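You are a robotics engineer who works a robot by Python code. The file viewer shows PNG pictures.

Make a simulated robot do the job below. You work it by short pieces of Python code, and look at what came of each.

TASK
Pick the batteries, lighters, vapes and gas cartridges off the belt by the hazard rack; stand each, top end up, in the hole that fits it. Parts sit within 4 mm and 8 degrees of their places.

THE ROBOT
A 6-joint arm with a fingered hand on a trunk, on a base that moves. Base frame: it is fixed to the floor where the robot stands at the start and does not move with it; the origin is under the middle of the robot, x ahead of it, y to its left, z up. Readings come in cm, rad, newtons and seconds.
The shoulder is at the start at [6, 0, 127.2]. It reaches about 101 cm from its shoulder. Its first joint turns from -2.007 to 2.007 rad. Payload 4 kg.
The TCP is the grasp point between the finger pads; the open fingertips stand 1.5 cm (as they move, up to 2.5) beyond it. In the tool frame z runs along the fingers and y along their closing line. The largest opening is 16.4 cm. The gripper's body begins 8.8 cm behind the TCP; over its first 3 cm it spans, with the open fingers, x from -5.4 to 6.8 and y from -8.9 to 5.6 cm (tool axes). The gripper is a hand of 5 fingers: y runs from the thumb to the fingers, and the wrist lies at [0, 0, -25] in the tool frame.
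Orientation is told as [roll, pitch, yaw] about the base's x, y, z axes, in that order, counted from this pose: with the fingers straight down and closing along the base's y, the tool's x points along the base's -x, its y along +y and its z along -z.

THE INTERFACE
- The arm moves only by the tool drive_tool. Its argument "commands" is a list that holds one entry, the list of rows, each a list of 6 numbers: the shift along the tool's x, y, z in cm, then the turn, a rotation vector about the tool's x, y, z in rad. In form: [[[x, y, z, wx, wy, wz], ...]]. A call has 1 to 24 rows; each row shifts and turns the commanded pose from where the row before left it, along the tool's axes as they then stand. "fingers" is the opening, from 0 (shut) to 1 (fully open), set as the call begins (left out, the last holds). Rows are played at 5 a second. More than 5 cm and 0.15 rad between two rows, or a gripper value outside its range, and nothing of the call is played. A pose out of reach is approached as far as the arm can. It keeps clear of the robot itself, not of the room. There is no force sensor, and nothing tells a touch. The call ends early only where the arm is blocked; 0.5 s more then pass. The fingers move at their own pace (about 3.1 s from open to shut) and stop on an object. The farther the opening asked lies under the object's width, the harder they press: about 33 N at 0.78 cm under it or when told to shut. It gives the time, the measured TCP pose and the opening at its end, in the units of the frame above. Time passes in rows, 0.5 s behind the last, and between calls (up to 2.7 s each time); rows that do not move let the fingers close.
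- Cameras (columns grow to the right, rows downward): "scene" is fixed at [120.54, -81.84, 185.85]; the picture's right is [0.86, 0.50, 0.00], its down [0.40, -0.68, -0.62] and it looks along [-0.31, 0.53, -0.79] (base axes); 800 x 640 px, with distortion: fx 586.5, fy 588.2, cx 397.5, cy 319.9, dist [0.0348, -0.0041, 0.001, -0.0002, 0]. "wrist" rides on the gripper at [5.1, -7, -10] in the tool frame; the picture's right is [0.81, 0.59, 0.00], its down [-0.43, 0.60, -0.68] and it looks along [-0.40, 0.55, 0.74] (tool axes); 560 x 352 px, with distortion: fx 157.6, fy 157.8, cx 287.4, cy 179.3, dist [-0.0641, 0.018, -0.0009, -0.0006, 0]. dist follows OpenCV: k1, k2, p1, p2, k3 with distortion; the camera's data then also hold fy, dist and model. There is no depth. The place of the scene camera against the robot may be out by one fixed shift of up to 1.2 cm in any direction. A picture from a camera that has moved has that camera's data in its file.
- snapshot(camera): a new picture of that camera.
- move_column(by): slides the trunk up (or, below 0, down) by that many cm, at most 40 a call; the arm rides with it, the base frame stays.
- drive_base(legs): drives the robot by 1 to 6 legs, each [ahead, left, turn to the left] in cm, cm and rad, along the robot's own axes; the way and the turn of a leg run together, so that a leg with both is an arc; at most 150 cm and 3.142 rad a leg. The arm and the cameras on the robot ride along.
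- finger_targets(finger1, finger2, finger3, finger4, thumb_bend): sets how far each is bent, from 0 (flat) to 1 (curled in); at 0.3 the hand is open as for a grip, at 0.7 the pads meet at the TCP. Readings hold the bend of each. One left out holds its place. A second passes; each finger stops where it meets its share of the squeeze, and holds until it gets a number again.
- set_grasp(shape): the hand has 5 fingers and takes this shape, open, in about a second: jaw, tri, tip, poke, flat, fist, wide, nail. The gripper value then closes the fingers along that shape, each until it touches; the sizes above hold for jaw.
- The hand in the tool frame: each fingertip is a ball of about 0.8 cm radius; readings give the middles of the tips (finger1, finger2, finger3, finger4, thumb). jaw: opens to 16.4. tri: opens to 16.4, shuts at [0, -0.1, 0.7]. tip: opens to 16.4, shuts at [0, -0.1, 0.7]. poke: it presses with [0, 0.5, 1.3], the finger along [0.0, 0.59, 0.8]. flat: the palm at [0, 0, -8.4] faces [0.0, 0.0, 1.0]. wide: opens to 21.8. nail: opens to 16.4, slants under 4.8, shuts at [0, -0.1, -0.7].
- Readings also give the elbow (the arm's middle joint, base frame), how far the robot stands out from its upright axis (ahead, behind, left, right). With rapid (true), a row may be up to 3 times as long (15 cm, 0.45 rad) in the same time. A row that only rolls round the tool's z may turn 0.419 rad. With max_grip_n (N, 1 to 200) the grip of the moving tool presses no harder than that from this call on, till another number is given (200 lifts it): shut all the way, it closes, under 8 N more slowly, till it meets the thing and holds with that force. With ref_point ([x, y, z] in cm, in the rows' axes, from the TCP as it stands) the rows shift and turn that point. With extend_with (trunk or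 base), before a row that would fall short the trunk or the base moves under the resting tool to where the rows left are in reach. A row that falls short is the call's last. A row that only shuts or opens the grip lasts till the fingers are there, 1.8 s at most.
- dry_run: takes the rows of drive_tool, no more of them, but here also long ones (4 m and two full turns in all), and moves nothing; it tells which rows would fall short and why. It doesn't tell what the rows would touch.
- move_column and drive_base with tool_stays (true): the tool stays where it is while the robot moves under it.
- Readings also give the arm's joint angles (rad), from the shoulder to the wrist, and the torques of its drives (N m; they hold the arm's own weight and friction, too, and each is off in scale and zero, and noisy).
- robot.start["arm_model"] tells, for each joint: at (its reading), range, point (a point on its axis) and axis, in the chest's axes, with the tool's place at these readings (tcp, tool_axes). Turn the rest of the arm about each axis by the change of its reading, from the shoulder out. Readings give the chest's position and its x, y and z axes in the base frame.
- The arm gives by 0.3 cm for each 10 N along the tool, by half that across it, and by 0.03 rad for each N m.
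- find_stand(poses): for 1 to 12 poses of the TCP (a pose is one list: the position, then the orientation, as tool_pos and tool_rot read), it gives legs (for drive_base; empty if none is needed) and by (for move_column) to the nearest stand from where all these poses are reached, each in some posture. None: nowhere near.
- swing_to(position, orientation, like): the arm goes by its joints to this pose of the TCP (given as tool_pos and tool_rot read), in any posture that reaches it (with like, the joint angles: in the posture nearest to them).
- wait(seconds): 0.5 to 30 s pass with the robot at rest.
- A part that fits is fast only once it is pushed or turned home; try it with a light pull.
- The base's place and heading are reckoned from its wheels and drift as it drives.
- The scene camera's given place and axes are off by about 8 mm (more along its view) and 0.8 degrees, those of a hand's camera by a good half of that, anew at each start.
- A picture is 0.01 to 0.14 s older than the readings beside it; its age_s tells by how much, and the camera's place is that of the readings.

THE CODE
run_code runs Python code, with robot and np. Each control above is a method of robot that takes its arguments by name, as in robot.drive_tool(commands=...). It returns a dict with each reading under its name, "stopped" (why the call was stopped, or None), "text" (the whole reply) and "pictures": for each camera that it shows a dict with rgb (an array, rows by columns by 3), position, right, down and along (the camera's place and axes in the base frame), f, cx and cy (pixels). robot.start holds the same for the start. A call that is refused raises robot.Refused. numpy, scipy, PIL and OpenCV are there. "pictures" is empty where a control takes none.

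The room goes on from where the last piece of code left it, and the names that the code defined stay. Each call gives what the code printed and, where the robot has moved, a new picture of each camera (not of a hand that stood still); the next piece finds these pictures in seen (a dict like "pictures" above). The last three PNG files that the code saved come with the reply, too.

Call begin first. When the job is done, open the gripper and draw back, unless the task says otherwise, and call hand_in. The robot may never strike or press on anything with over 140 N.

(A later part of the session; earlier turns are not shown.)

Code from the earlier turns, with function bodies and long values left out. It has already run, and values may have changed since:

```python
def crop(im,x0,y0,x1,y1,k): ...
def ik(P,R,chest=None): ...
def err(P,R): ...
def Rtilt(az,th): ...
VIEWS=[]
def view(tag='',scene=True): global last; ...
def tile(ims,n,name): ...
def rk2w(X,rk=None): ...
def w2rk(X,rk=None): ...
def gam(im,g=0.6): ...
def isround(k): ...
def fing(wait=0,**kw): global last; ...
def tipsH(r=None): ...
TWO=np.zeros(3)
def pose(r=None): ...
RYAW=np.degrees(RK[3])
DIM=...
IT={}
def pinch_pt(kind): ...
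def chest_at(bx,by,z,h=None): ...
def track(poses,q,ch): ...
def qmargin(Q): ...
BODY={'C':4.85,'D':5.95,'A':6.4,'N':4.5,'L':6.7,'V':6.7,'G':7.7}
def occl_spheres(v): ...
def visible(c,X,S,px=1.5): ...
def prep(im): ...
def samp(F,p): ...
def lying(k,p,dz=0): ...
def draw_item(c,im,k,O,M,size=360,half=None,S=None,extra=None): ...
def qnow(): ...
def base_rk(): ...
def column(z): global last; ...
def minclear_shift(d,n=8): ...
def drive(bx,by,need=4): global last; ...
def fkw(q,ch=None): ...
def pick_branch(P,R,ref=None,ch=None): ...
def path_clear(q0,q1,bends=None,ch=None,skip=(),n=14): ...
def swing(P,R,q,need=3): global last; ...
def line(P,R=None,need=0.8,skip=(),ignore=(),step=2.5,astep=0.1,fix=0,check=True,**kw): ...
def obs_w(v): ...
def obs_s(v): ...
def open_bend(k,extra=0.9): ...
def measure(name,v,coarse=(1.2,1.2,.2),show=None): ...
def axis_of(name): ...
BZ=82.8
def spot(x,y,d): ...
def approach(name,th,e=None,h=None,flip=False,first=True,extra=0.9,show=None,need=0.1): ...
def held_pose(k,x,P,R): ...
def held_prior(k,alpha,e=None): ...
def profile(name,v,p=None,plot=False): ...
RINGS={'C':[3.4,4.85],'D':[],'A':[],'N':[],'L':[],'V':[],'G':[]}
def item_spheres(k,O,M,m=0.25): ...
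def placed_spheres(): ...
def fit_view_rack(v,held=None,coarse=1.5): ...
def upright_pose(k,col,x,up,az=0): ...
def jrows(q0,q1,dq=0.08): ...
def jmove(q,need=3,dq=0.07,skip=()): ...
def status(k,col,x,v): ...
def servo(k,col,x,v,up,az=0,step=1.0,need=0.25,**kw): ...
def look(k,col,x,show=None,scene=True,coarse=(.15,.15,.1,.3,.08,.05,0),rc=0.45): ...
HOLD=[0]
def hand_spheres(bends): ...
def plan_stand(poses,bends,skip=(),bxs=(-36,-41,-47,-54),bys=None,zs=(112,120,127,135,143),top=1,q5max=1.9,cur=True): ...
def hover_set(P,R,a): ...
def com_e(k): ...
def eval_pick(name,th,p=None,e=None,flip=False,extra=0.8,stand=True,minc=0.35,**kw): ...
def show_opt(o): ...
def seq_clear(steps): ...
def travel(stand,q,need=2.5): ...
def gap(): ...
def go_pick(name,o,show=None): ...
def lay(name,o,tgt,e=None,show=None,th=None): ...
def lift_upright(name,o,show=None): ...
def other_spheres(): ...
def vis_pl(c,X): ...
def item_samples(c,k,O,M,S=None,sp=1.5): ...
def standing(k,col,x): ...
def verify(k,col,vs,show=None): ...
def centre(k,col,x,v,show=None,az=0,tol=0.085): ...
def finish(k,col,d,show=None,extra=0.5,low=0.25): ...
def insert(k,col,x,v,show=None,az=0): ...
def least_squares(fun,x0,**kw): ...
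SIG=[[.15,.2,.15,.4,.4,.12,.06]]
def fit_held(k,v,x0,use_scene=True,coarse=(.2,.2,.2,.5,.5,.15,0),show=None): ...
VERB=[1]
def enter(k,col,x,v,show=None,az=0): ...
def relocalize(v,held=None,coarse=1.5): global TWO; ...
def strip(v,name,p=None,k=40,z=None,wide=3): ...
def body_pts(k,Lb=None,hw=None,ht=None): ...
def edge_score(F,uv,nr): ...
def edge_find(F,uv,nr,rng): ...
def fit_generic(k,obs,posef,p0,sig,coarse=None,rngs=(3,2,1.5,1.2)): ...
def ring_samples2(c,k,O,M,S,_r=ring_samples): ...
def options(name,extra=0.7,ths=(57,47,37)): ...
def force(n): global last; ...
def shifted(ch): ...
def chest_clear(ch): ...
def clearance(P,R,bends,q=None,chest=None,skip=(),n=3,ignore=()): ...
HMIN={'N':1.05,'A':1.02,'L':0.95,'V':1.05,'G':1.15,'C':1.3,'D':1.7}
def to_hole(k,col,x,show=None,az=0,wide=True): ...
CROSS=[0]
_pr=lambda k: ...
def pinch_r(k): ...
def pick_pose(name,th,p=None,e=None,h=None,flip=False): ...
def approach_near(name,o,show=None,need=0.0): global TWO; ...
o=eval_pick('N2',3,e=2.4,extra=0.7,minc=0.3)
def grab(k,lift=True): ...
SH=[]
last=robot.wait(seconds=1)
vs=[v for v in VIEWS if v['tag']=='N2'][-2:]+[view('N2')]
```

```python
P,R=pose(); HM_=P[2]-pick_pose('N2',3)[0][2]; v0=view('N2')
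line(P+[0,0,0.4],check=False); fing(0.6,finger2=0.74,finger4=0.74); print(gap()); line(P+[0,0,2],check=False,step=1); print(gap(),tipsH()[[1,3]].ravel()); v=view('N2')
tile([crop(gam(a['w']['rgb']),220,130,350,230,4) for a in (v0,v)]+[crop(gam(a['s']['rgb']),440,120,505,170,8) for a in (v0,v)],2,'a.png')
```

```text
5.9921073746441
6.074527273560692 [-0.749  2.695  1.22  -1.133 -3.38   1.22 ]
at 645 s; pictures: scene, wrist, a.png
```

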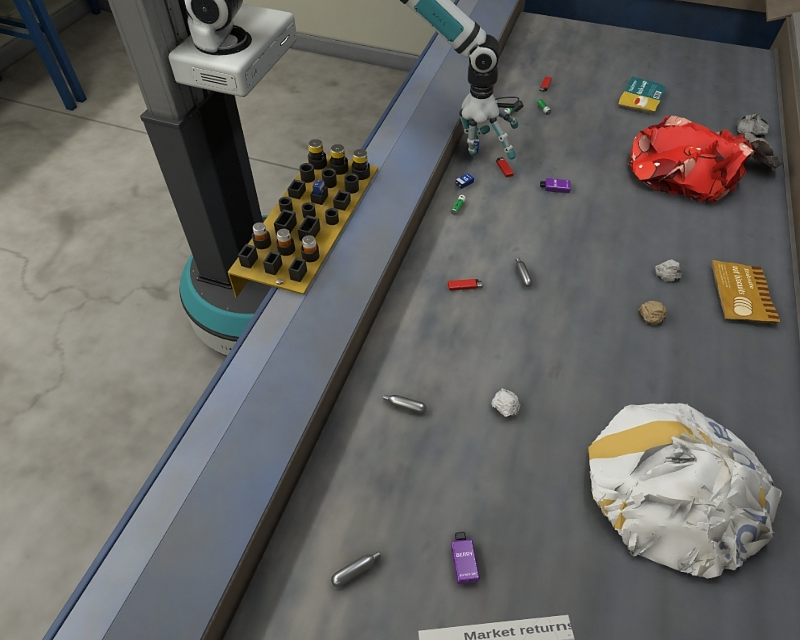

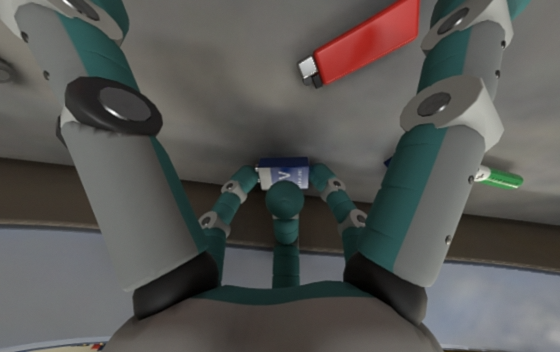

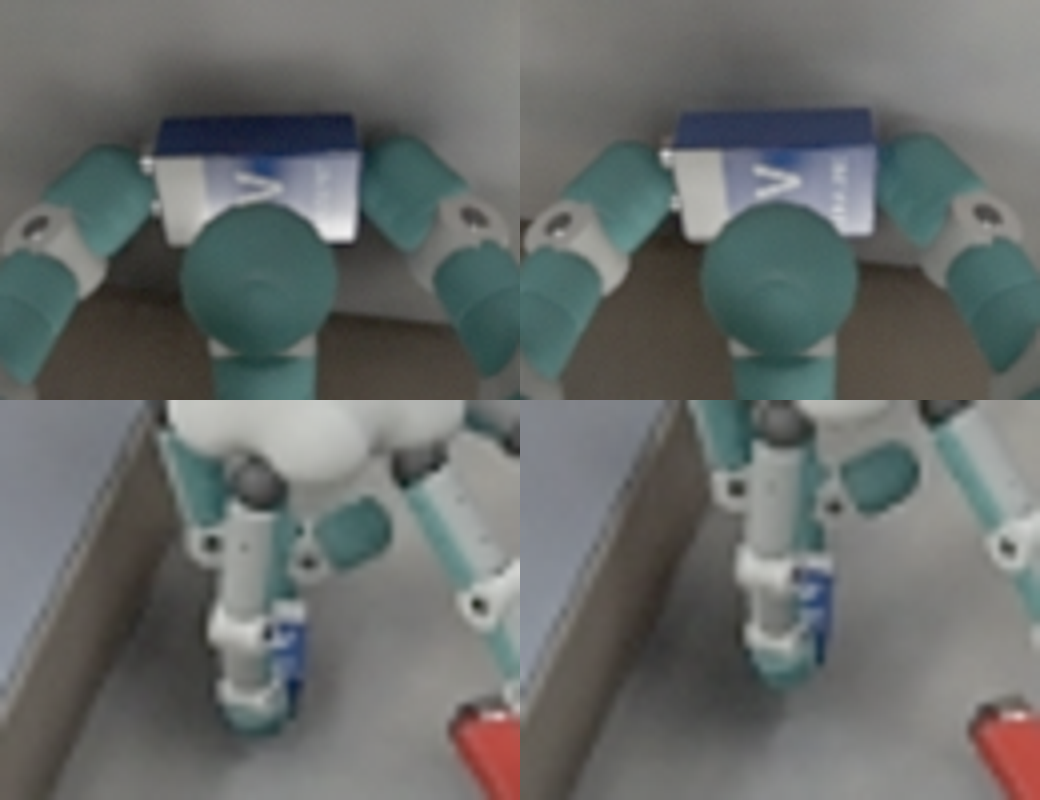

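```python
HFIX=[None]
def pinch_h(k,th): return HFIX[0] or max(HMIN[k],0.95+0.5*np.cos(np.radians(th)))
def pick_pose(name,th,p=None,e=None,h=None,flip=False):
    k=name[0];L,hw,ht,e0=DIM[k];p=IT[name] if p is None else p;e=e0 if e is None else e
    a=np.array([np.cos(p[2]),np.sin(p[2]),0]); h=h or pinch_h(k,th)
    if CROSS[0]: G=np.r_[p[:2],BZ+h]+a*(BODY[k]/2+0.05-L/2); R=Rtilt(np.degrees(p[2])+90*CROSS[0],th)
    else: G=np.r_[p[:2],BZ+h]+a*(L/2-e); R=Rtilt(np.degrees(p[2])+(0 if flip else 180),th)
    return G-R@pinch_pt(k),R
SH=[]; HFIX[0]=1.62
try: lay('N2',o,spot(41,8,172),show=SH)
finally: HFIX[0]=None
CROSS[0]=0
o=eval_pick('N2',52,minc=0.3); show_opt(o); go_pick('N2',o,SH); tile(SH,4,'a.png')
```

```text
th 3 flip False at [ 41.   8. 172.] adj 1.36 (1.95, 'L3', 'tip5') ((-30.0, 32.7, 127.0), 'm', 0.43, 'q', [0.4, 1.3, 0.0, 0.9, 0.1, 0.9, 0.7])
  travel zbqz (7.01, 'itD-1', 'upper') t 658.3 base [-30.2  32.4 127. ]
  meas N2 d [-0.24 -0.03  0.04] sd [0.03 0.03 0.02] [(104, 0.94)]
  th 52 flip False at [ 41.   8. 174.] adj 0.56 (4.04, 'rail', 'wrist') ((-30.0, 22.1, 143.0), 'm', 0.45, 'q', [0.3, 1.6, 0.0, 1.4, -0.2, -0.7, 2.6])
  travel zbqz (6.34, 'N2', 'tip2') t 676.1 base [-29.9  22.3 143. ]
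  meas N2 d [ 0.27  0.31 -0.01] sd [0.03 0.03 0.02] [(84, 0.92)]
  meas N2 d [-0.03 -0.07  0.  ] sd [0.03 0.02 0.02] [(92, 0.71)]
  meas N2 d [ 0.02 -0.11  0.  ] sd [0.03 0.02 0.01] [(101, 0.75)]
  off (along,across,z) [ 0.07 -0.04  0.07] yaw 0.003 q [ 0.28  1.55  0.    1.42 -0.19 -0.75  2.56]
at 682 s; pictures: scene, wrist, a.png
```

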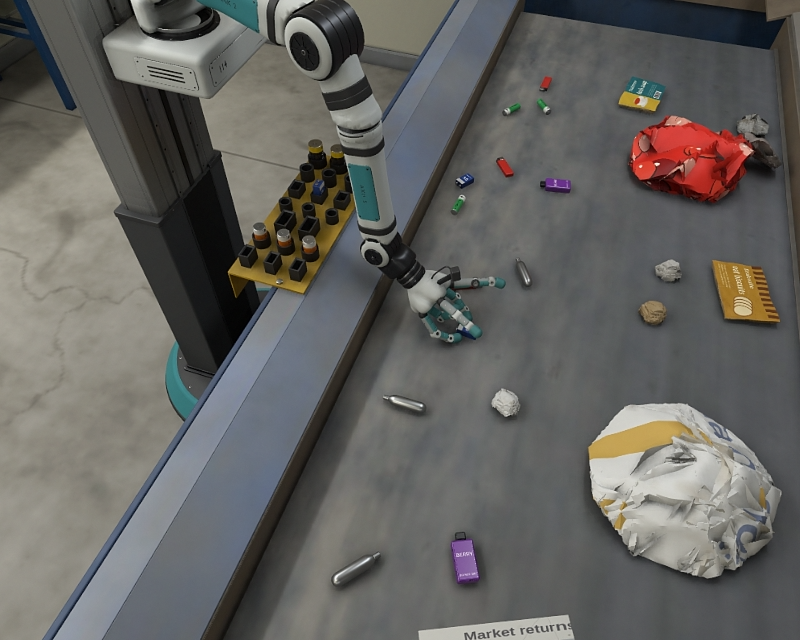

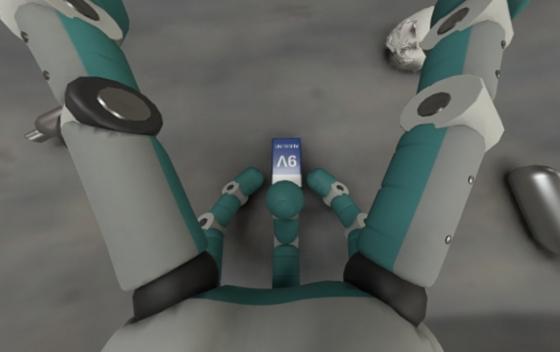

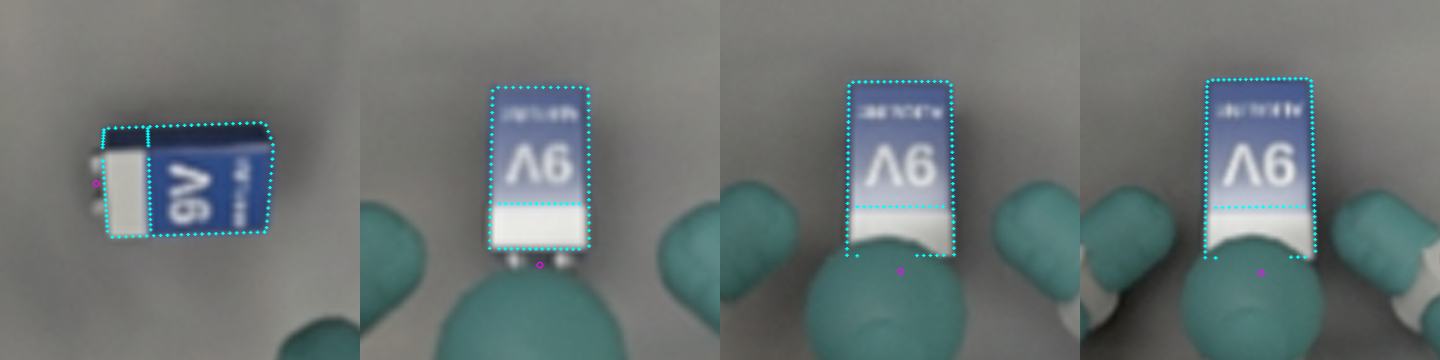

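```python
SIG[0]=[.25,.2,.2,.4,.4,.12,.06]
def lift_upright(name,o,show=None):
    k=name[0]; L=DIM[k][0]; e=o['e'] or DIM[k][3]; g0=gap(); IT.pop(name); P,R=pose()
    line(P+[0,0,L-e],check=False,step=0.8); line(P+[0,0,14],check=False,step=2)
    if abs(gap()-g0)>0.6: raise RuntimeError('grip changed')
    v=view(name); a0=90-o['th']; x0=held_prior(k,a0/2-8,e-0.15); x0[0]-=0.1; x=fit_held(k,v,x0,False,(.25,.2,.1,.4,np.radians(a0/2+14),.08,0),show)
    HOLD[0]=L*0.75
    try:
        w=w2rk(pose()[0]-25*pose()[1][:,2]); here=base_rk(); z=max(here[2],135); ch=chest_at(here[0],here[1],z); best=None
        for xr in (29,25,21):
            for f in (0,.3,.6):
                for m,q in ik(np.r_[rk2w([xr,w[1]*(1-f)+here[1]*f,0])[:2],110],Rtilt(RYAW,0),ch):
                    if abs(q[4])<1 and m>0.15 and best is None: best=q
        travel((here[0],here[1],z),best,need=2)
    finally: HOLD[0]=0
    if abs(gap()-g0)>0.6: raise RuntimeError('grip changed')
    return x
line(pose()[0]-[0,0,0.15],check=False); VERB[0]=1; SH=[]; grab('N'); x=lift_upright('N2',o,SH); v,x,d,ax=to_hole('N',1,x,SH); tile(SH,3,'a.png')
```

```text
pinch gap 5.26 (item 2.60) [-0.74  2.58  0.72 -0.81 -2.68  0.68]
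Traceback (most recent call last):
  File "code81", line 19, in <module>
    line(pose()[0]-[0,0,0.15],check=False); VERB[0]=1; SH=[]; grab('N'); x=lift_upright('N2',o,SH); v,x,d,ax=to_hole('N',1,x,SH); tile(SH,3,'a.png')
                                                              ~~~~^^^^^
  File "code76", line 4, in grab
    if not 0.45<w-W<1.85: raise RuntimeError('odd pinch')
                          ^^^^^^^^^^^^^^^^^^^^^^^^^^^^^^^
RuntimeError: odd pinch
at 685 s; pictures: scene, wrist
```

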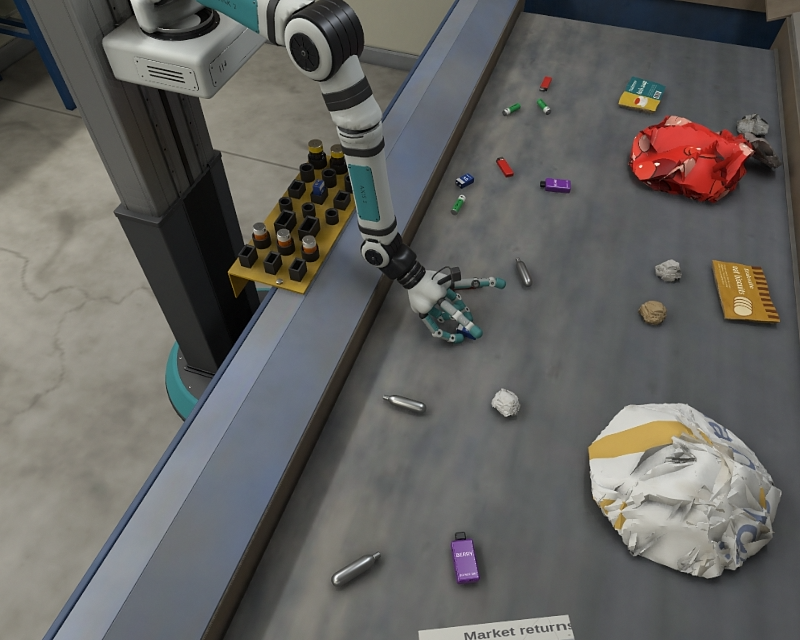

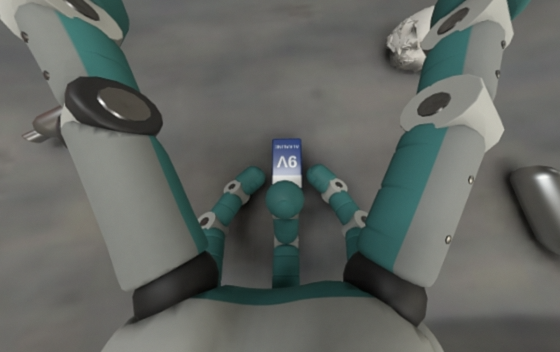

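```python
def grab(k,tries=3):
    W=BODY[k]+0.1 if CROSS[0] else 2*DIM[k][1]; lim=1.7 if CROSS[0] else 1.55
    for i in range(tries+1):
        fing(0.8,finger2=0.74,finger4=0.74); t=tipsH()[[1,3]]; w=t[0,1]-t[1,1]; P,R=pose(); hh=(P+np.array(last['fingertips'])[[1,3]]@R.T)[:,2]-BZ
        print('  pinch gap %.2f (item %.2f)'%(w,W),t.ravel().round(2),'tip heights',hh.round(2))
        if w-W<lim or i==tries: break
        line(P+[0,0,0.17],check=False)
    if not 0.45<w-W<lim+0.15: raise RuntimeError('odd pinch')
VERB[0]=1; SH=[]; grab('N'); x=lift_upright('N2',o,SH); v,x,d,ax=to_hole('N',1,x,SH); tile(SH,3,'a.png')
```

```text
pinch gap 3.90 (item 2.60) [-0.45  1.83  0.99 -0.65 -2.07  0.77] tip heights [1.18 1.19]
  held [-0.83 -0.15  0.62  3.32] ang [12.4 -0.7  0.6] [(72, 0.88)]
  travel zqz (11.83, 'belt', 'load') t 694.6 base [-29.9  22.3 143. ]
  stand (-42.0, 28.3, 135.0) 0.49 [(0.4, 'slN1', 'tip4'), (0.63, 'slG1', 'f4.2')]
  travel zbqz (7.46, 'itN0', 'load') t 700.1 base [-42.   28.2 135.2]
  held [-0.9  -0.12  0.69  3.51] ang [25.5 -1.   0.7] [(74, 0.91), (27, 1.0)]
  bottom vs hole [ 0.34 -0.2   5.66] tilt deg [-12.9  -0.3] yaw -0.3
at 701 s; pictures: scene, wrist, a.png
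```

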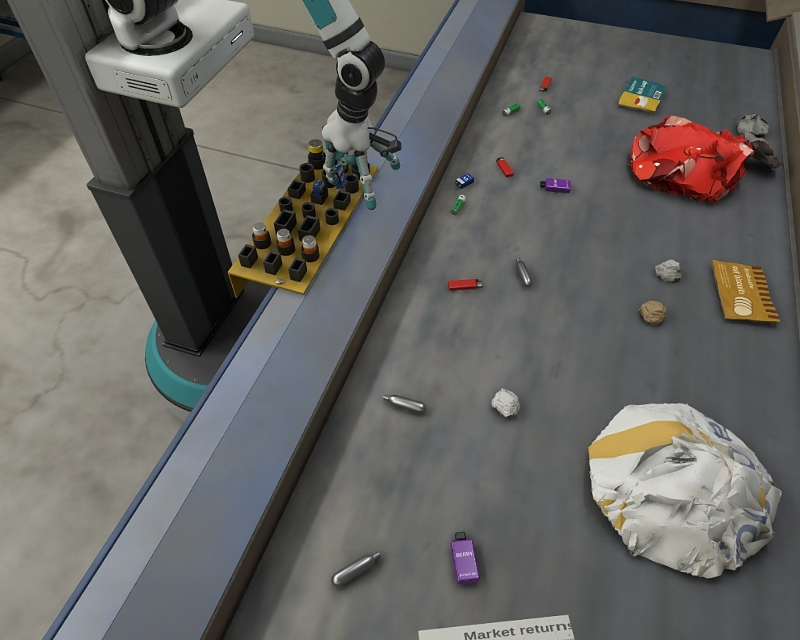

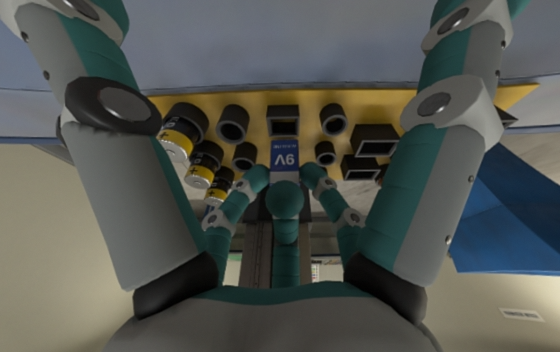

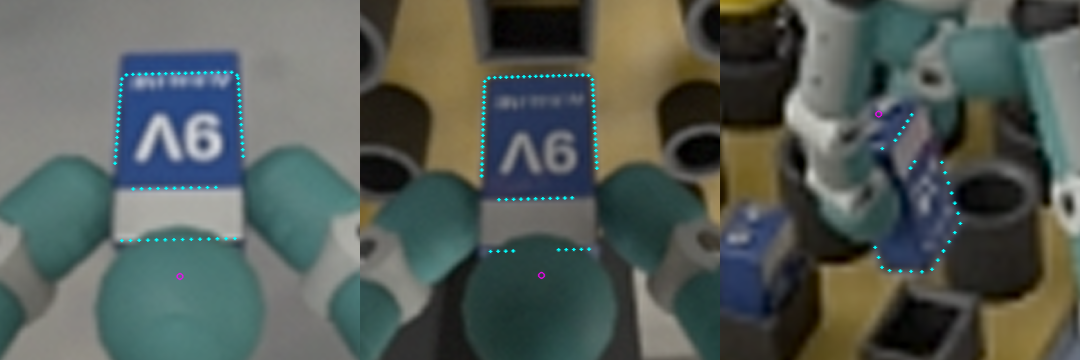

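```python
def grab(k,tries=4):
    W=BODY[k]+0.1 if CROSS[0] else 2*DIM[k][1]; lim=1.7 if CROSS[0] else 1.55
    for i in range(tries+1):
        fing(0.8,finger2=0.74,finger4=0.74); t=tipsH()[[1,3]]; w=t[0,1]-t[1,1]; P,R=pose(); hh=(P+np.array(last['fingertips'])[[1,3]]@R.T)[:,2]-BZ
        print('  pinch gap %.2f (item %.2f)'%(w,W),t.ravel().round(2),'tip heights',hh.round(2))
        if w-W<lim or i==tries: break
        if i>=1 and hh.min()<1.1: line(P+[0,0,0.15],check=False)
    if not 0.45<w-W<lim+0.15: raise RuntimeError('odd pinch')
VERB[0]=0; SH=[]; insert('N',1,x,v,SH); tile(SH,4,'a.png')
for th in (0,4):
    for e in (2.5,2.9):
        P,R=pick_pose('N3',th,e=e); b_=open_bend('N',0.5); print('N3',th,e,clearance(P,R,[0,b_,1,b_,0],skip=['N3'],n=3))
for cr in (1,-1):
    CROSS[0]=cr; P,R=pick_pose('N3',0); b_=open_bend('N',0.55); print('cross',cr,clearance(P,R,[0,b_,1,b_,0],skip=['N3'],n=3))
CROSS[0]=0
```

```text
bottom vs hole [ 0.44 -0.13  2.95] tilt deg [-3.5  2.6] yaw -0.8
  bottom vs hole [-0.04  0.05  2.78] tilt deg [-1.6 -1.9] yaw 0.2
  bottom vs hole [-0.05  0.09  1.65] tilt deg [-0.1 -0.6] yaw 0.3
  tips moved 0.00
  release at up 0.35 [(0.66, 'slG1', 'f4.2')]
  STANDS N 1 offset [-0.05  0.02  0.08] tilt [0.8 0.4] [(48, 0.98), (31, 0.87)]
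N3 0 2.5 [(0.63, 'belt', 'tip2'), (0.68, 'rail', 'f4.1'), (2.69, 'L2', 'tip1')]
N3 0 2.9 [(0.63, 'belt', 'tip2'), (0.92, 'rail', 'f4.1'), (2.58, 'L2', 'tip1')]
N3 4 2.5 [(0.5, 'rail', 'f4.1'), (0.62, 'belt', 'tip2'), (2.98, 'A3', 'f2.2')]
N3 4 2.9 [(0.62, 'belt', 'tip2'), (0.73, 'rail', 'f4.1'), (3.09, 'L2', 'tip1')]
cross 1 [(0.63, 'belt', 'tip2'), (1.4, 'rail', 'f2.1'), (2.61, 'A3', 'tip1')]
cross -1 [(-6.74, 'rail', 'tip5'), (0.63, 'belt', 'tip2'), (2.87, 'A3', 'f4.2')]
at 711 s; pictures: scene, wrist, a.png
```

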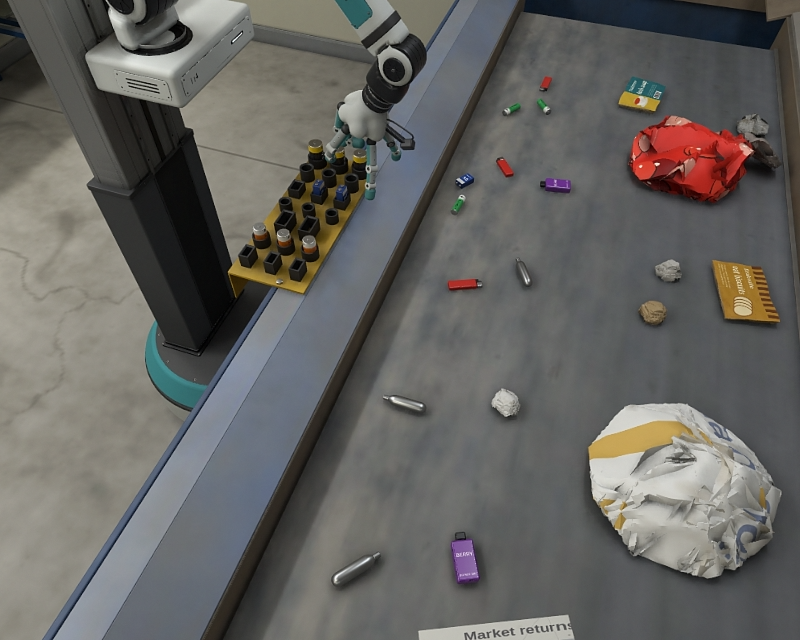

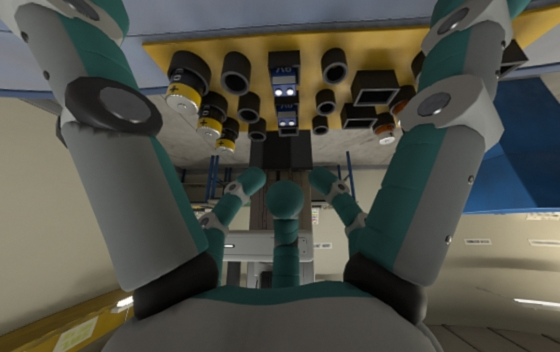

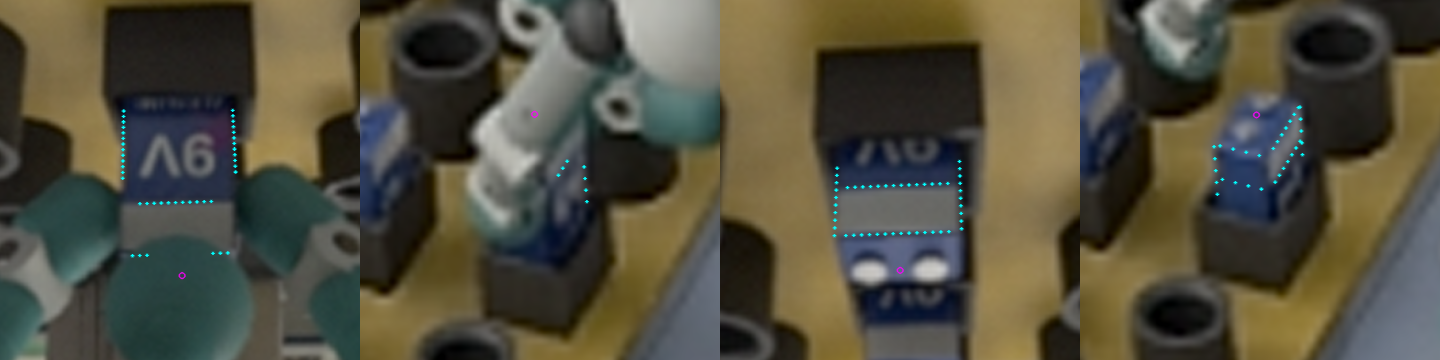

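```python
CROSS[0]=1; SH=[]; o=eval_pick('N3',-2,e=2.4,extra=0.6,minc=0.3); show_opt(o); travel(o['st']['stand'],o['st']['Q'][-1]); d,ql=approach_near('N3',o,SH)
assert np.abs(d[:2]).max()<0.3
grab('N'); P,R=pose(); line(P+[0,0,1.5],check=False,step=0.8); print(gap()); v=view('N3'); SH.append(crop(gam(v['w']['rgb']),225,125,345,245,3)); tile(SH,4,'a.png')
```

```text
th -2 flip False at [  27.   57. -125.] adj 0.81 (1.51, 'rail', 'f2.1') ((-33.0, 18.1, 120.0), 'm', 0.4, 'q', [-0.6, 1.1, 0.0, 1.2, 0.0, 0.9, -2.6])
  travel zbqz (7.11, 'rail', 'tip2') t 731.6 base [-33.2  18.  120.3]
  meas N3 d [ 0.04 -0.08  0.05] sd [0.03 0.03 0.02] [(101, 0.93)]
  meas N3 d [-0.06 -0.01 -0.  ] sd [0.02 0.02 0.01] [(117, 0.89)]
   [(0.64, 'belt', 'tip2'), (1.67, 'rail', 'f2.1'), (2.9, 'A3', 'tip1')]
  meas N3 d [-0.09  0.01 -0.01] sd [0.02 0.02 0.02] [(106, 0.77)]
  off (along,across,z) [0.   0.05 0.01] yaw -0.008
  pinch gap 5.92 (item 4.52) [-0.97  3.07  1.2  -0.96 -2.85  1.31] tip heights [1.07 0.97]
6.043424866073499
at 739 s; pictures: scene, wrist, a.png
```

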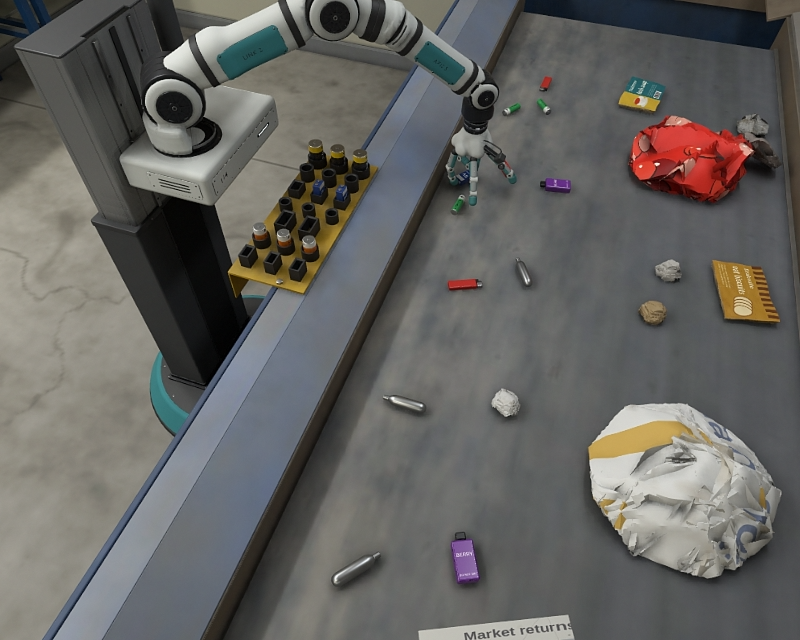

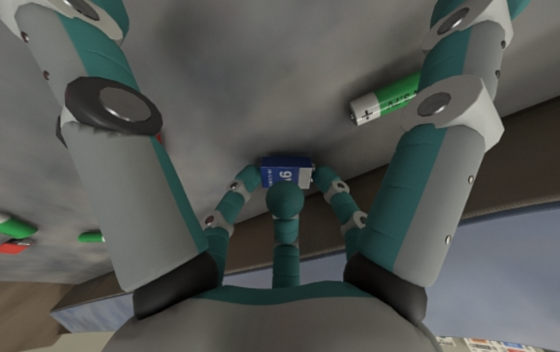

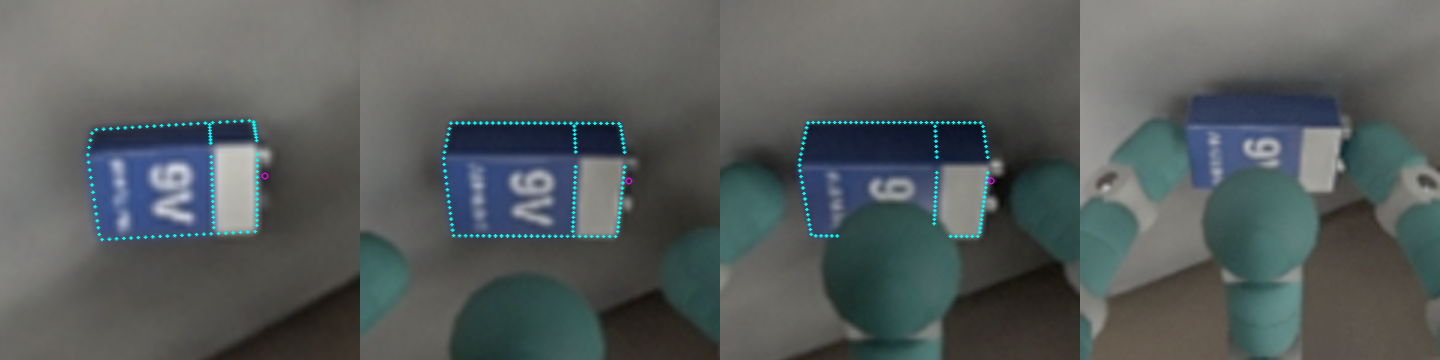

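```python
SH=[]; lay('N3',o,spot(41,8,172),show=SH); CROSS[0]=0
o=eval_pick('N3',52,minc=0.3); show_opt(o); go_pick('N3',o,SH); VERB[0]=1
grab('N'); x=lift_upright('N3',o,SH); v,x,d,ax=to_hole('N',-1,x,SH,az=180); tile(SH,4,'a.png')
```

```text
th -2 flip False at [ 41.   8. 172.] adj 1.21 (3.34, 'junk0', 'tip5') ((-33.2, 18.1, 127.0), 'm', 0.46, 'q', [0.2, 1.3, 0.0, 0.9, 0.0, 0.9, -2.3])
  travel zqz (7.8, 'rail', 'load') t 746.1 base [-33.1  17.9 126.7]
  meas N3 d [ 0.36 -0.03 -0.05] sd [0.03 0.03 0.02] [(107, 0.93)]
  th 52 flip False at [ 41.   8. 169.] adj 0.56 (4.48, 'rail', 'wrist') ((-33.1, 17.9, 135.0), 'm', 0.51, 'q', [0.1, 1.4, 0.0, 1.6, 0.1, -0.7, 2.5])
  travel zqz (6.22, 'N3', 'tip4') t 769.7 base [-33.2  17.8 135. ]
  meas N3 d [-0.09  0.02  0.01] sd [0.03 0.03 0.02] [(84, 0.92)]
  meas N3 d [ 0.07 -0.1  -0.02] sd [0.03 0.02 0.01] [(100, 0.66)]
  meas N3 d [ 0.14  0.03 -0.  ] sd [0.03 0.02 0.01] [(103, 0.76)]
  off (along,across,z) [ 0.18 -0.    0.13] yaw -0.001 q [ 0.13  1.35  0.    1.56  0.09 -0.68  2.49]
  pinch gap 3.84 (item 2.60) [-0.52  1.99  0.92 -0.44 -1.84  0.96] tip heights [1.4  1.43]
  held [-0.67  0.06  0.68  3.32] ang [16.6 -0.9 -0.1] [(74, 0.91)]
  travel zqz (12.12, 'belt', 'load') t 784.6 base [-33.2  17.8 135. ]
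  stand (-68.0, 18.3, 114.0) 0.49 [(0.48, 'slN-1', 'tip4'), (0.73, 'slG-1', 'f2.2')]
  travel zbqz (5.22, 'itC1', 'load') t 799.9 base [-67.9  18.4 114.2]
  held [-0.88  0.06  0.87  3.64] ang [33.5 -0.5 -0.3] [(83, 0.96), (20, 1.0)]
  bottom vs hole [-0.71  0.13  5.38] tilt deg [16.5 -0.2] yaw -0.0
at 801 s; pictures: scene, wrist, a.png
```

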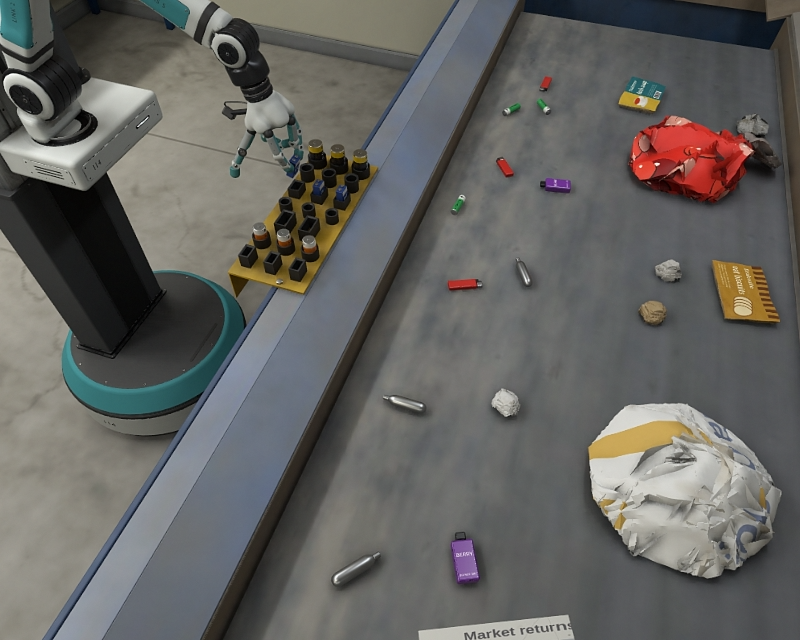

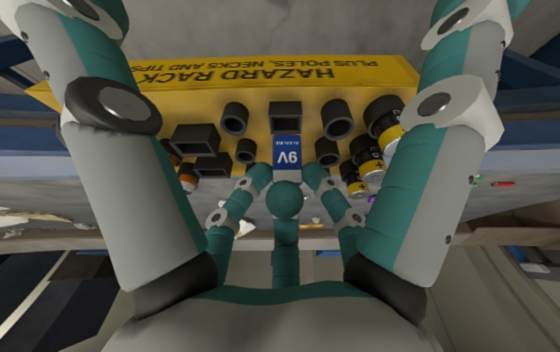

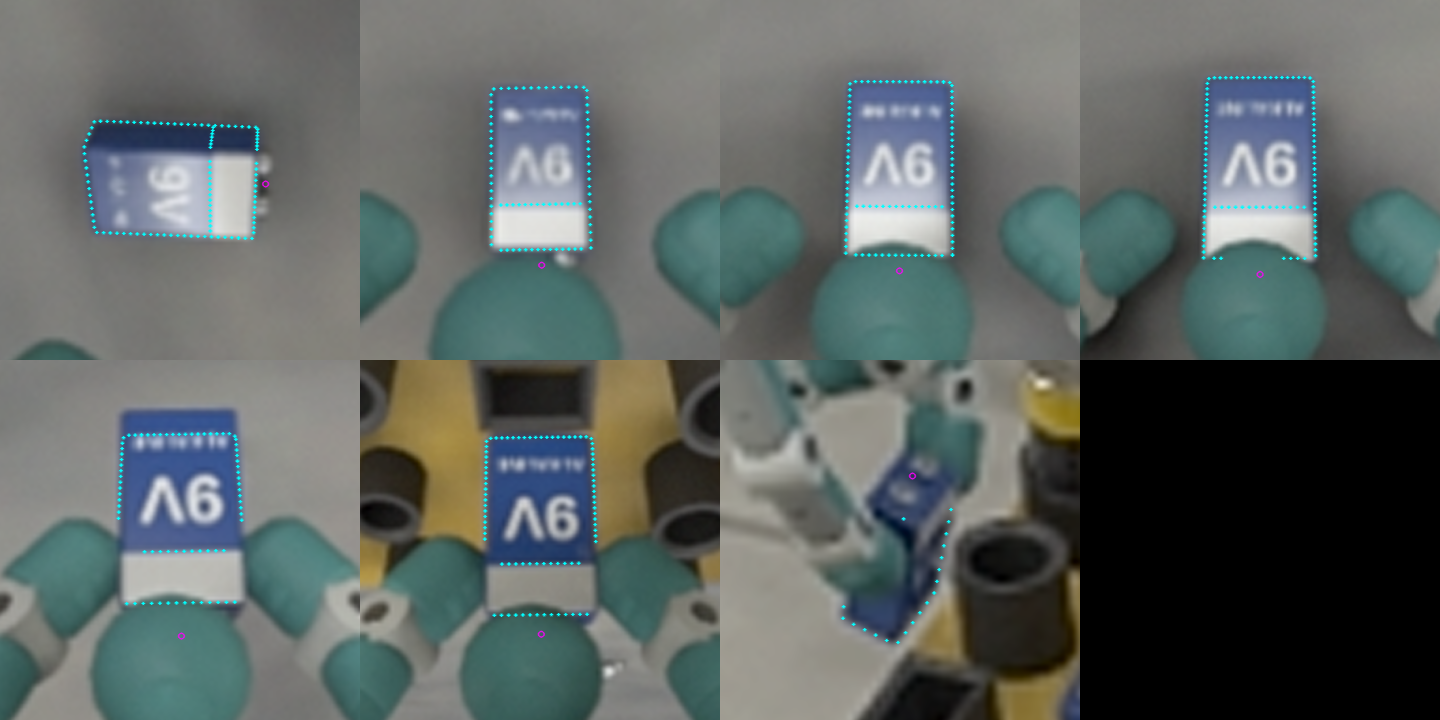

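```python
VERB[0]=0; SH=[]; servo('N',-1,x,v,5.2,180); v,x,d,ax=look('N',-1,x); insert('N',-1,x,v,SH,az=180); tile(SH,4,'a.png')
for n_ in ('A1','A2','A3'): options(n_,ths=(55,47))
```

```text
bottom vs hole [-0.28 -0.1   5.23] tilt deg [ 3.6 -0.9] yaw -1.6
  bottom vs hole [-0.03  0.14  3.22] tilt deg [-0.3 -0.9] yaw 0.1
  bottom vs hole [ 0.03 -0.14  2.74] tilt deg [0.4 1.4] yaw 2.0
  bottom vs hole [ 0.01 -0.02  2.7 ] tilt deg [0.2 0.8] yaw 1.6
  bottom vs hole [ 0.08 -0.08  1.65] tilt deg [0.6 0.5] yaw 0.1
  tips moved 0.00
  release at up 0.35 [(0.95, 'slG-1', 'f2.2')]
  STANDS N -1 offset [ 0.03 -0.03  0.05] tilt [-0.6 -0.6] [(52, 0.98), (32, 0.84)]
A1 direct
  th 55 flip False at [  31.   96. -120.] adj -0.48 (0.22, 'rail', 'palm') 
  th 47 flip False at [  31.   96. -120.] adj 0.65 (1.45, 'rail', 'palm') ((-47.0, 66.2, 112.0), 'm', 0.48, 'q', [-0.2, 1.0, 0.0, 1.4, 1.3, 0.6, 0.6])
A1 middle
  th 0 flip False at [  31.   96. -120.] adj 1.17 (1.22, 'A2', 'tip1') ((-33.0, 58.2, 127.0), 'm', 0.44, 'q', [-0.6, 1.3, 0.0, 0.9, 0.0, 0.9, 2.0])
  th 15 flip False at [  31.   96. -120.] adj 1.05 (3.26, 'A2', 'tip1') ((-36.0, 52.5, 112.0), 'm', 0.46, 'q', [-0.6, 1.1, 0.0, 1.0, 0.2, 0.8, 2.0])
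  th 30 flip False at [  31.   96. -120.] adj 0.89 (4.09, 'rail', 'f4.0') ((-41.0, 47.1, 112.0), 'm', 0.51, 'q', [-0.6, 1.2, 0.0, 0.9, 0.4, 0.6, 1.8])
  th 45 flip False at [  31.   96. -120.] adj 0.68 (2.57, 'rail', 'palm') ((-47.0, 55.4, 112.0), 'm', 0.4, 'q', [-0.4, 1.1, 0.0, 1.1, 1.1, 0.5, 1.0])
  th 55 flip False at [  31.   96. -120.] adj 0.36 (1.06, 'rail', 'palm') ((-47.0, 52.9, 112.0), 'm', 0.4, 'q', [-0.4, 1.1, 0.0, 1.1, 1.6, 0.5, 0.5])
  th 30 flip True at [  31.   96. -120.] adj 0.62 (1.32, 'rail', 'tip1') ((-30.0, 106.4, 143.0), 'm', 0.4, 'q', [0.0, 1.6, 0.0, 0.9, -0.5, 1.0, -1.3])
  th 45 flip True at [  31.   96. -120.] adj 0.68 (3.05, 'A2', 'f3.0') ((-30.0, 122.0, 135.0), 'm', 0.17, 'q', [0.2, 1.6, 0.0, 0.8, -0.8, 1.2, -1.4])
A2 direct
  th 55 flip False at [ 40. 101. -53.] adj 0.53 (5.11, 'A1', 'f4.2') 
  th 47 flip False at [ 40. 101. -53.] adj 0.65 (5.12, 'A1', 'f4.2') 
A2 middle
  th 0 flip False at [ 40. 101. -53.] adj 1.17 (1.25, 'L1', 'tip1') ((-30.0, 76.0, 135.0), 'm', 0.46, 'q', [-0.4, 1.5, 0.0, 0.8, 0.0, 0.9, 0.7])
  th 15 flip False at [ 40. 101. -53.] adj 1.05 (3.59, 'A1', 'f4.2') ((-30.0, 83.7, 135.0), 'm', 0.32, 'q', [-0.2, 1.6, 0.0, 0.7, 0.3, 1.0, 0.3])
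  th 0 flip True at [ 40. 101. -53.] adj 1.17 (2.68, 'A1', 'f2.2') ((-30.0, 75.1, 127.0), 'm', 0.41, 'q', [-0.4, 1.3, 0.0, 0.9, 0.0, 0.9, -2.5])
  th 15 flip True at [ 40. 101. -53.] adj 1.05 (2.44, 'A1', 'f2.1') ((-36.0, 80.5, 127.0), 'm', 0.41, 'q', [-0.4, 1.4, 0.0, 0.7, -0.3, 0.9, -2.3])
  th 30 flip True at [ 40. 101. -53.] adj 0.89 (2.13, 'A1', 'f2.1') ((-36.0, 85.5, 120.0), 'm', 0.44, 'q', [-0.4, 1.2, 0.0, 1.1, -0.7, 0.9, -2.0])
  th 45 flip True at [ 40. 101. -53.] adj 0.68 (1.78, 'A1', 'f2.1') ((-41.0, 89.8, 120.0), 'm', 0.4, 'q', [-0.4, 1.3, 0.0, 0.9, -1.0, 0.9, -1.8])
  th 55 flip True at [ 40. 101. -53.] adj 0.53 (1.65, 'A1', 'f2.1') ((-41.0, 92.2, 127.0), 'm', 0.4, 'q', [-0.4, 1.6, 0.0, 0.8, -1.2, 1.0, -1.6])
A3 direct
  th 55 flip False at [28. 47. 86.] adj 0.53 (1.89, 'rail', 'f2.1') ((-33.0, 82.0, 143.0), 'm', 0.43, 'q', [0.2, 1.8, 0.0, 0.8, -1.3, 1.0, -1.3])
  th 47 flip False at [28. 47. 86.] adj 0.65 (1.87, 'rail', 'f2.1') ((-30.0, 55.7, 143.0), 'm', 0.4, 'q', [-0.2, 1.6, 0.0, 1.1, -1.0, 1.0, -1.1])
A3 middle
  th 45 flip False at [28. 47. 86.] adj 0.68 (1.75, 'rail', 'f2.1') ((-30.0, 53.2, 143.0), 'm', 0.43, 'q', [-0.2, 1.6, 0.0, 1.2, -1.0, 1.0, -1.1])
  th 55 flip False at [28. 47. 86.] adj 0.53 (1.77, 'rail', 'f2.1') ((-33.0, 80.1, 143.0), 'm', 0.43, 'q', [0.2, 1.8, 0.0, 0.9, -1.4, 1.0, -1.3])
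  th 30 flip True at [28. 47. 86.] adj 0.56 (1.26, 'rail', 'tip5') ((-47.0, 10.1, 120.0), 'm', 0.41, 'q', [-0.3, 1.4, 0.0, 0.7, 0.6, 0.9, 1.0])
  th 45 flip True at [28. 47. 86.] adj 0.54 (1.24, 'rail', 'f4.1') ((-47.0, 17.7, 127.0), 'm', 0.43, 'q', [-0.2, 1.5, 0.0, 0.8, 1.0, 0.9, 0.5])
  th 55 flip True at [28. 47. 86.] adj 0.51 (1.21, 'rail', 'f4.1') ((-41.0, 14.7, 120.0), 'm', 0.41, 'q', [-0.2, 1.2, 0.0, 1.3, 1.3, 1.0, 0.2])
at 812 s; pictures: scene, wrist, a.png
```

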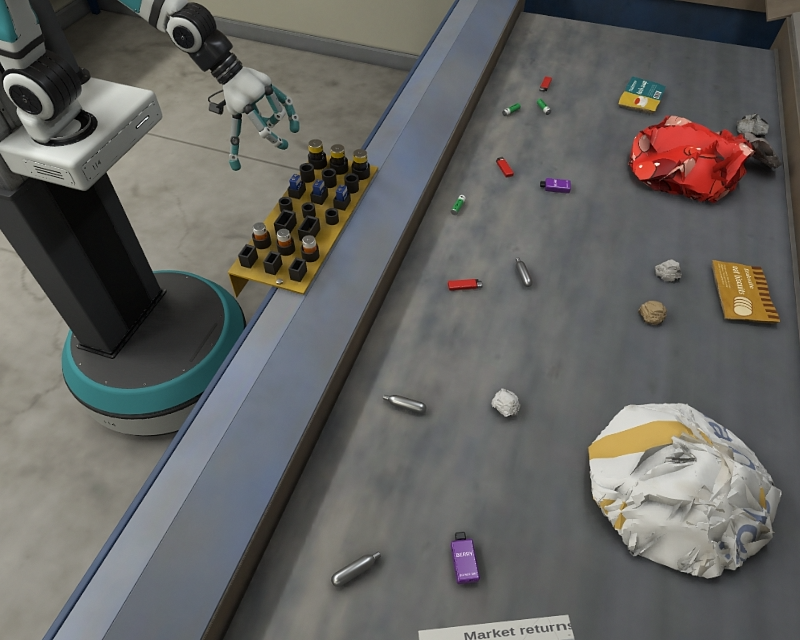

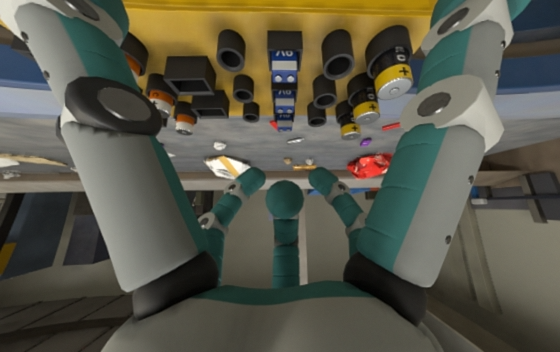

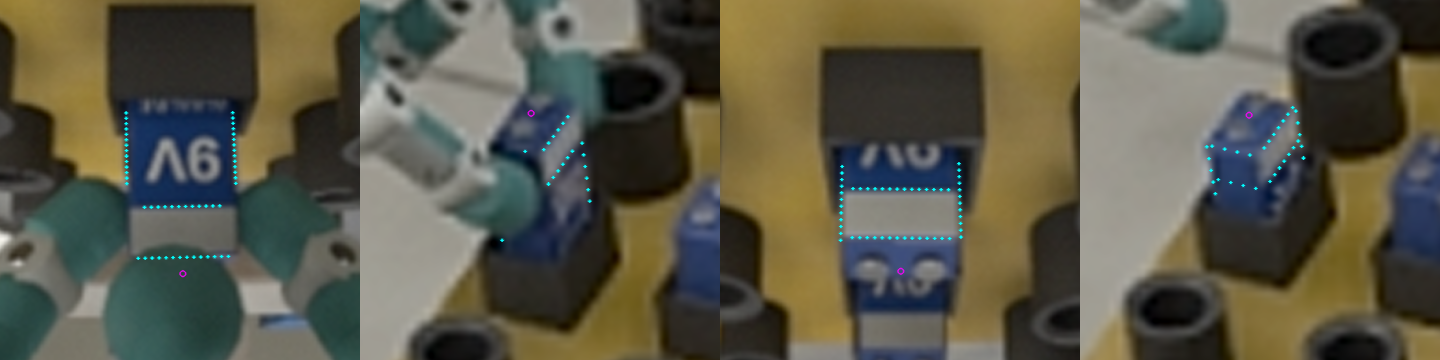

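```python
def pinch_h(k,th): return HFIX[0] or max(HMIN[k],{'A':0.87,'L':0.75}.get(k,0.9)+0.48*np.cos(np.radians(th)))
def first_look(name,o,show):
    global TWO
    k=name[0]; travel(o['st']['stand'],o['st']['Q'][-1]); b_=open_bend(k,o['extra']); fing(0,finger2=b_,finger4=b_); P,R=pick_pose(name,o['th'],e=o['e'],flip=o['flip']); vs=[]; sg=-1 if o['flip'] else 1
    for off in (sg*axis_of(name)*4+[0,0,9],sg*axis_of(name)*4+[0,0,6]): line(P+off,R); vs.append(view(name))
    p,ql=measure(name,vs[0],(1.3,1.3,.2),show); IT[name]=p; p,ql=measure(name,vs[1],(.5,.5,.1),show); IT[name]=p
    print([[(float(a),b_) for a,b_ in profile(name,v)] for v in vs]); tile([strip(v,name,z=DIM[k][2]*(0 if isround(k) else 1)) for v in vs],2,'b.png'); return vs
SH=[]; o=eval_pick('A3',55,extra=0.7,minc=0.3); show_opt(o); vs=first_look('A3',o,SH); tile(SH,2,'a.png')
```

```text
th 55 flip False at [28. 47. 86.] adj 0.44 (1.89, 'rail', 'f2.1') ((-33.0, 82.0, 143.0), 'm', 0.43, 'q', [0.2, 1.8, 0.0, 0.8, -1.3, 1.0, -1.3])
  travel zbqz (6.69, 'rail', 'f2.2') t 825.6 base [-33.4  81.  142.8]
  meas A3 d [ 0.14  0.28 -0.02] sd [0.03 0.09 0.01] [(61, 0.97)]
  meas A3 d [ 0.13 -0.02 -0.  ] sd [0.02 0.08 0.01] [(70, 0.96)]
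[[(0.32, 31), (4.56, 53), (5.32, 29), (5.64, 39), (6.34, 84)], [(0.24, 31), (4.54, 79), (5.32, 37), (5.68, 37), (6.26, 103)]]
at 828 s; pictures: scene, wrist, b.png, a.png
```

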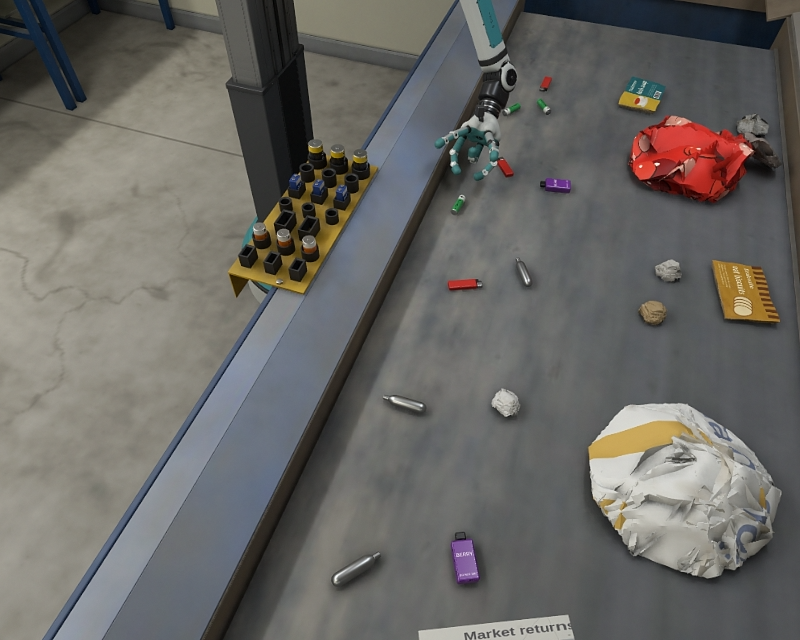

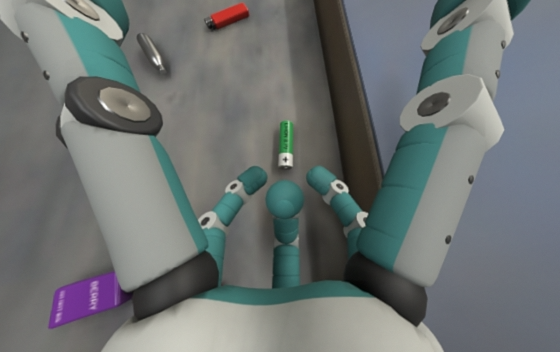

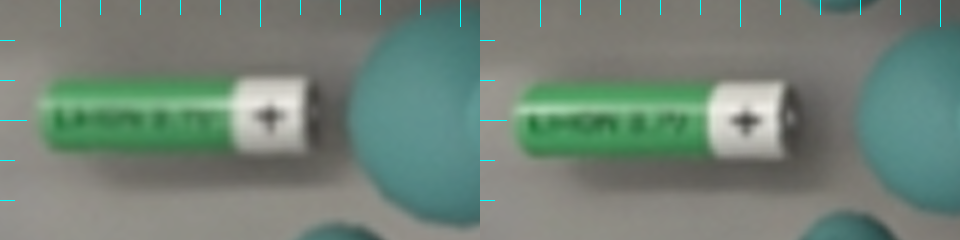

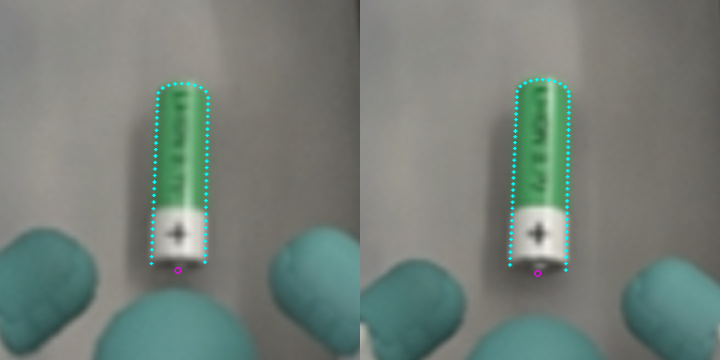

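```python
BODY['A']=6.3; RINGS['A']=[4.55,6.3]; DIM['A']=(6.45,0.91,0.91,1.45)
SH=[]; d,ql=approach('A3',55,extra=0.7,show=SH,need=0.0); assert abs(d[1])<0.3 and abs(d[0])<0.35
VERB[0]=1; grab('A'); x=lift_upright('A3',o,SH); v,x,d,ax=to_hole('A',0,x,SH); tile(SH,3,'a.png')
```

```text
meas A3 d [-0.03 -0.01  0.  ] sd [0.02 0.03 0.01] [(106, 0.84)]
  meas A3 d [ 0.03 -0.04 -0.  ] sd [0.02 0.03 0.01] [(102, 0.96)]
  meas A3 d [-0.    0.06  0.  ] sd [0.01 0.02 0.01] [(117, 0.96)]
  off (along,across,z) [-0.02 -0.07  0.05] yaw 0.004 q [ 0.2   1.79  0.    0.78 -1.28  1.02 -1.32]
  pinch gap 4.39 (item 1.82) [-0.52  2.22  0.78 -0.44 -2.17  0.84] tip heights [0.98 1.  ]
  pinch gap 4.30 (item 1.82) [-0.4   2.21  0.89 -0.32 -2.09  0.88] tip heights [1.05 1.1 ]
  pinch gap 3.18 (item 1.82) [-0.5   1.6   0.76 -0.53 -1.58  0.82] tip heights [1.1  1.03]
  held [-0.61 -0.07  0.55  5.12] ang [-33.7   0.1  -0. ] [(14, 0.93)]
  travel zqz (6.24, 'rail', 'tip1') t 854.2 base [-33.5  81.  142.7]
  stand (-33.5, 81.0, 135.0) 0.44 [(1.04, 'itN0', 'f4.2'), (1.96, 'slV-0.5', 'f2.2')]
  travel zqz (7.98, 'itN0', 'load') t 861.5 base [-33.8  80.8 135.1]
  rack dv [-0.32 -0.59 -0.07  0.02 -0.06 -0.39] n 255 med 0.09
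  held [-0.55  0.04  0.58  5.18] ang [-16.4  -0.3  -0. ] [(49, 0.86), (38, 1.0)]
  bottom vs hole [ 1.05 -0.46  5.71] tilt deg [-17.   -0.7]
at 863 s; pictures: scene, wrist, a.png
```

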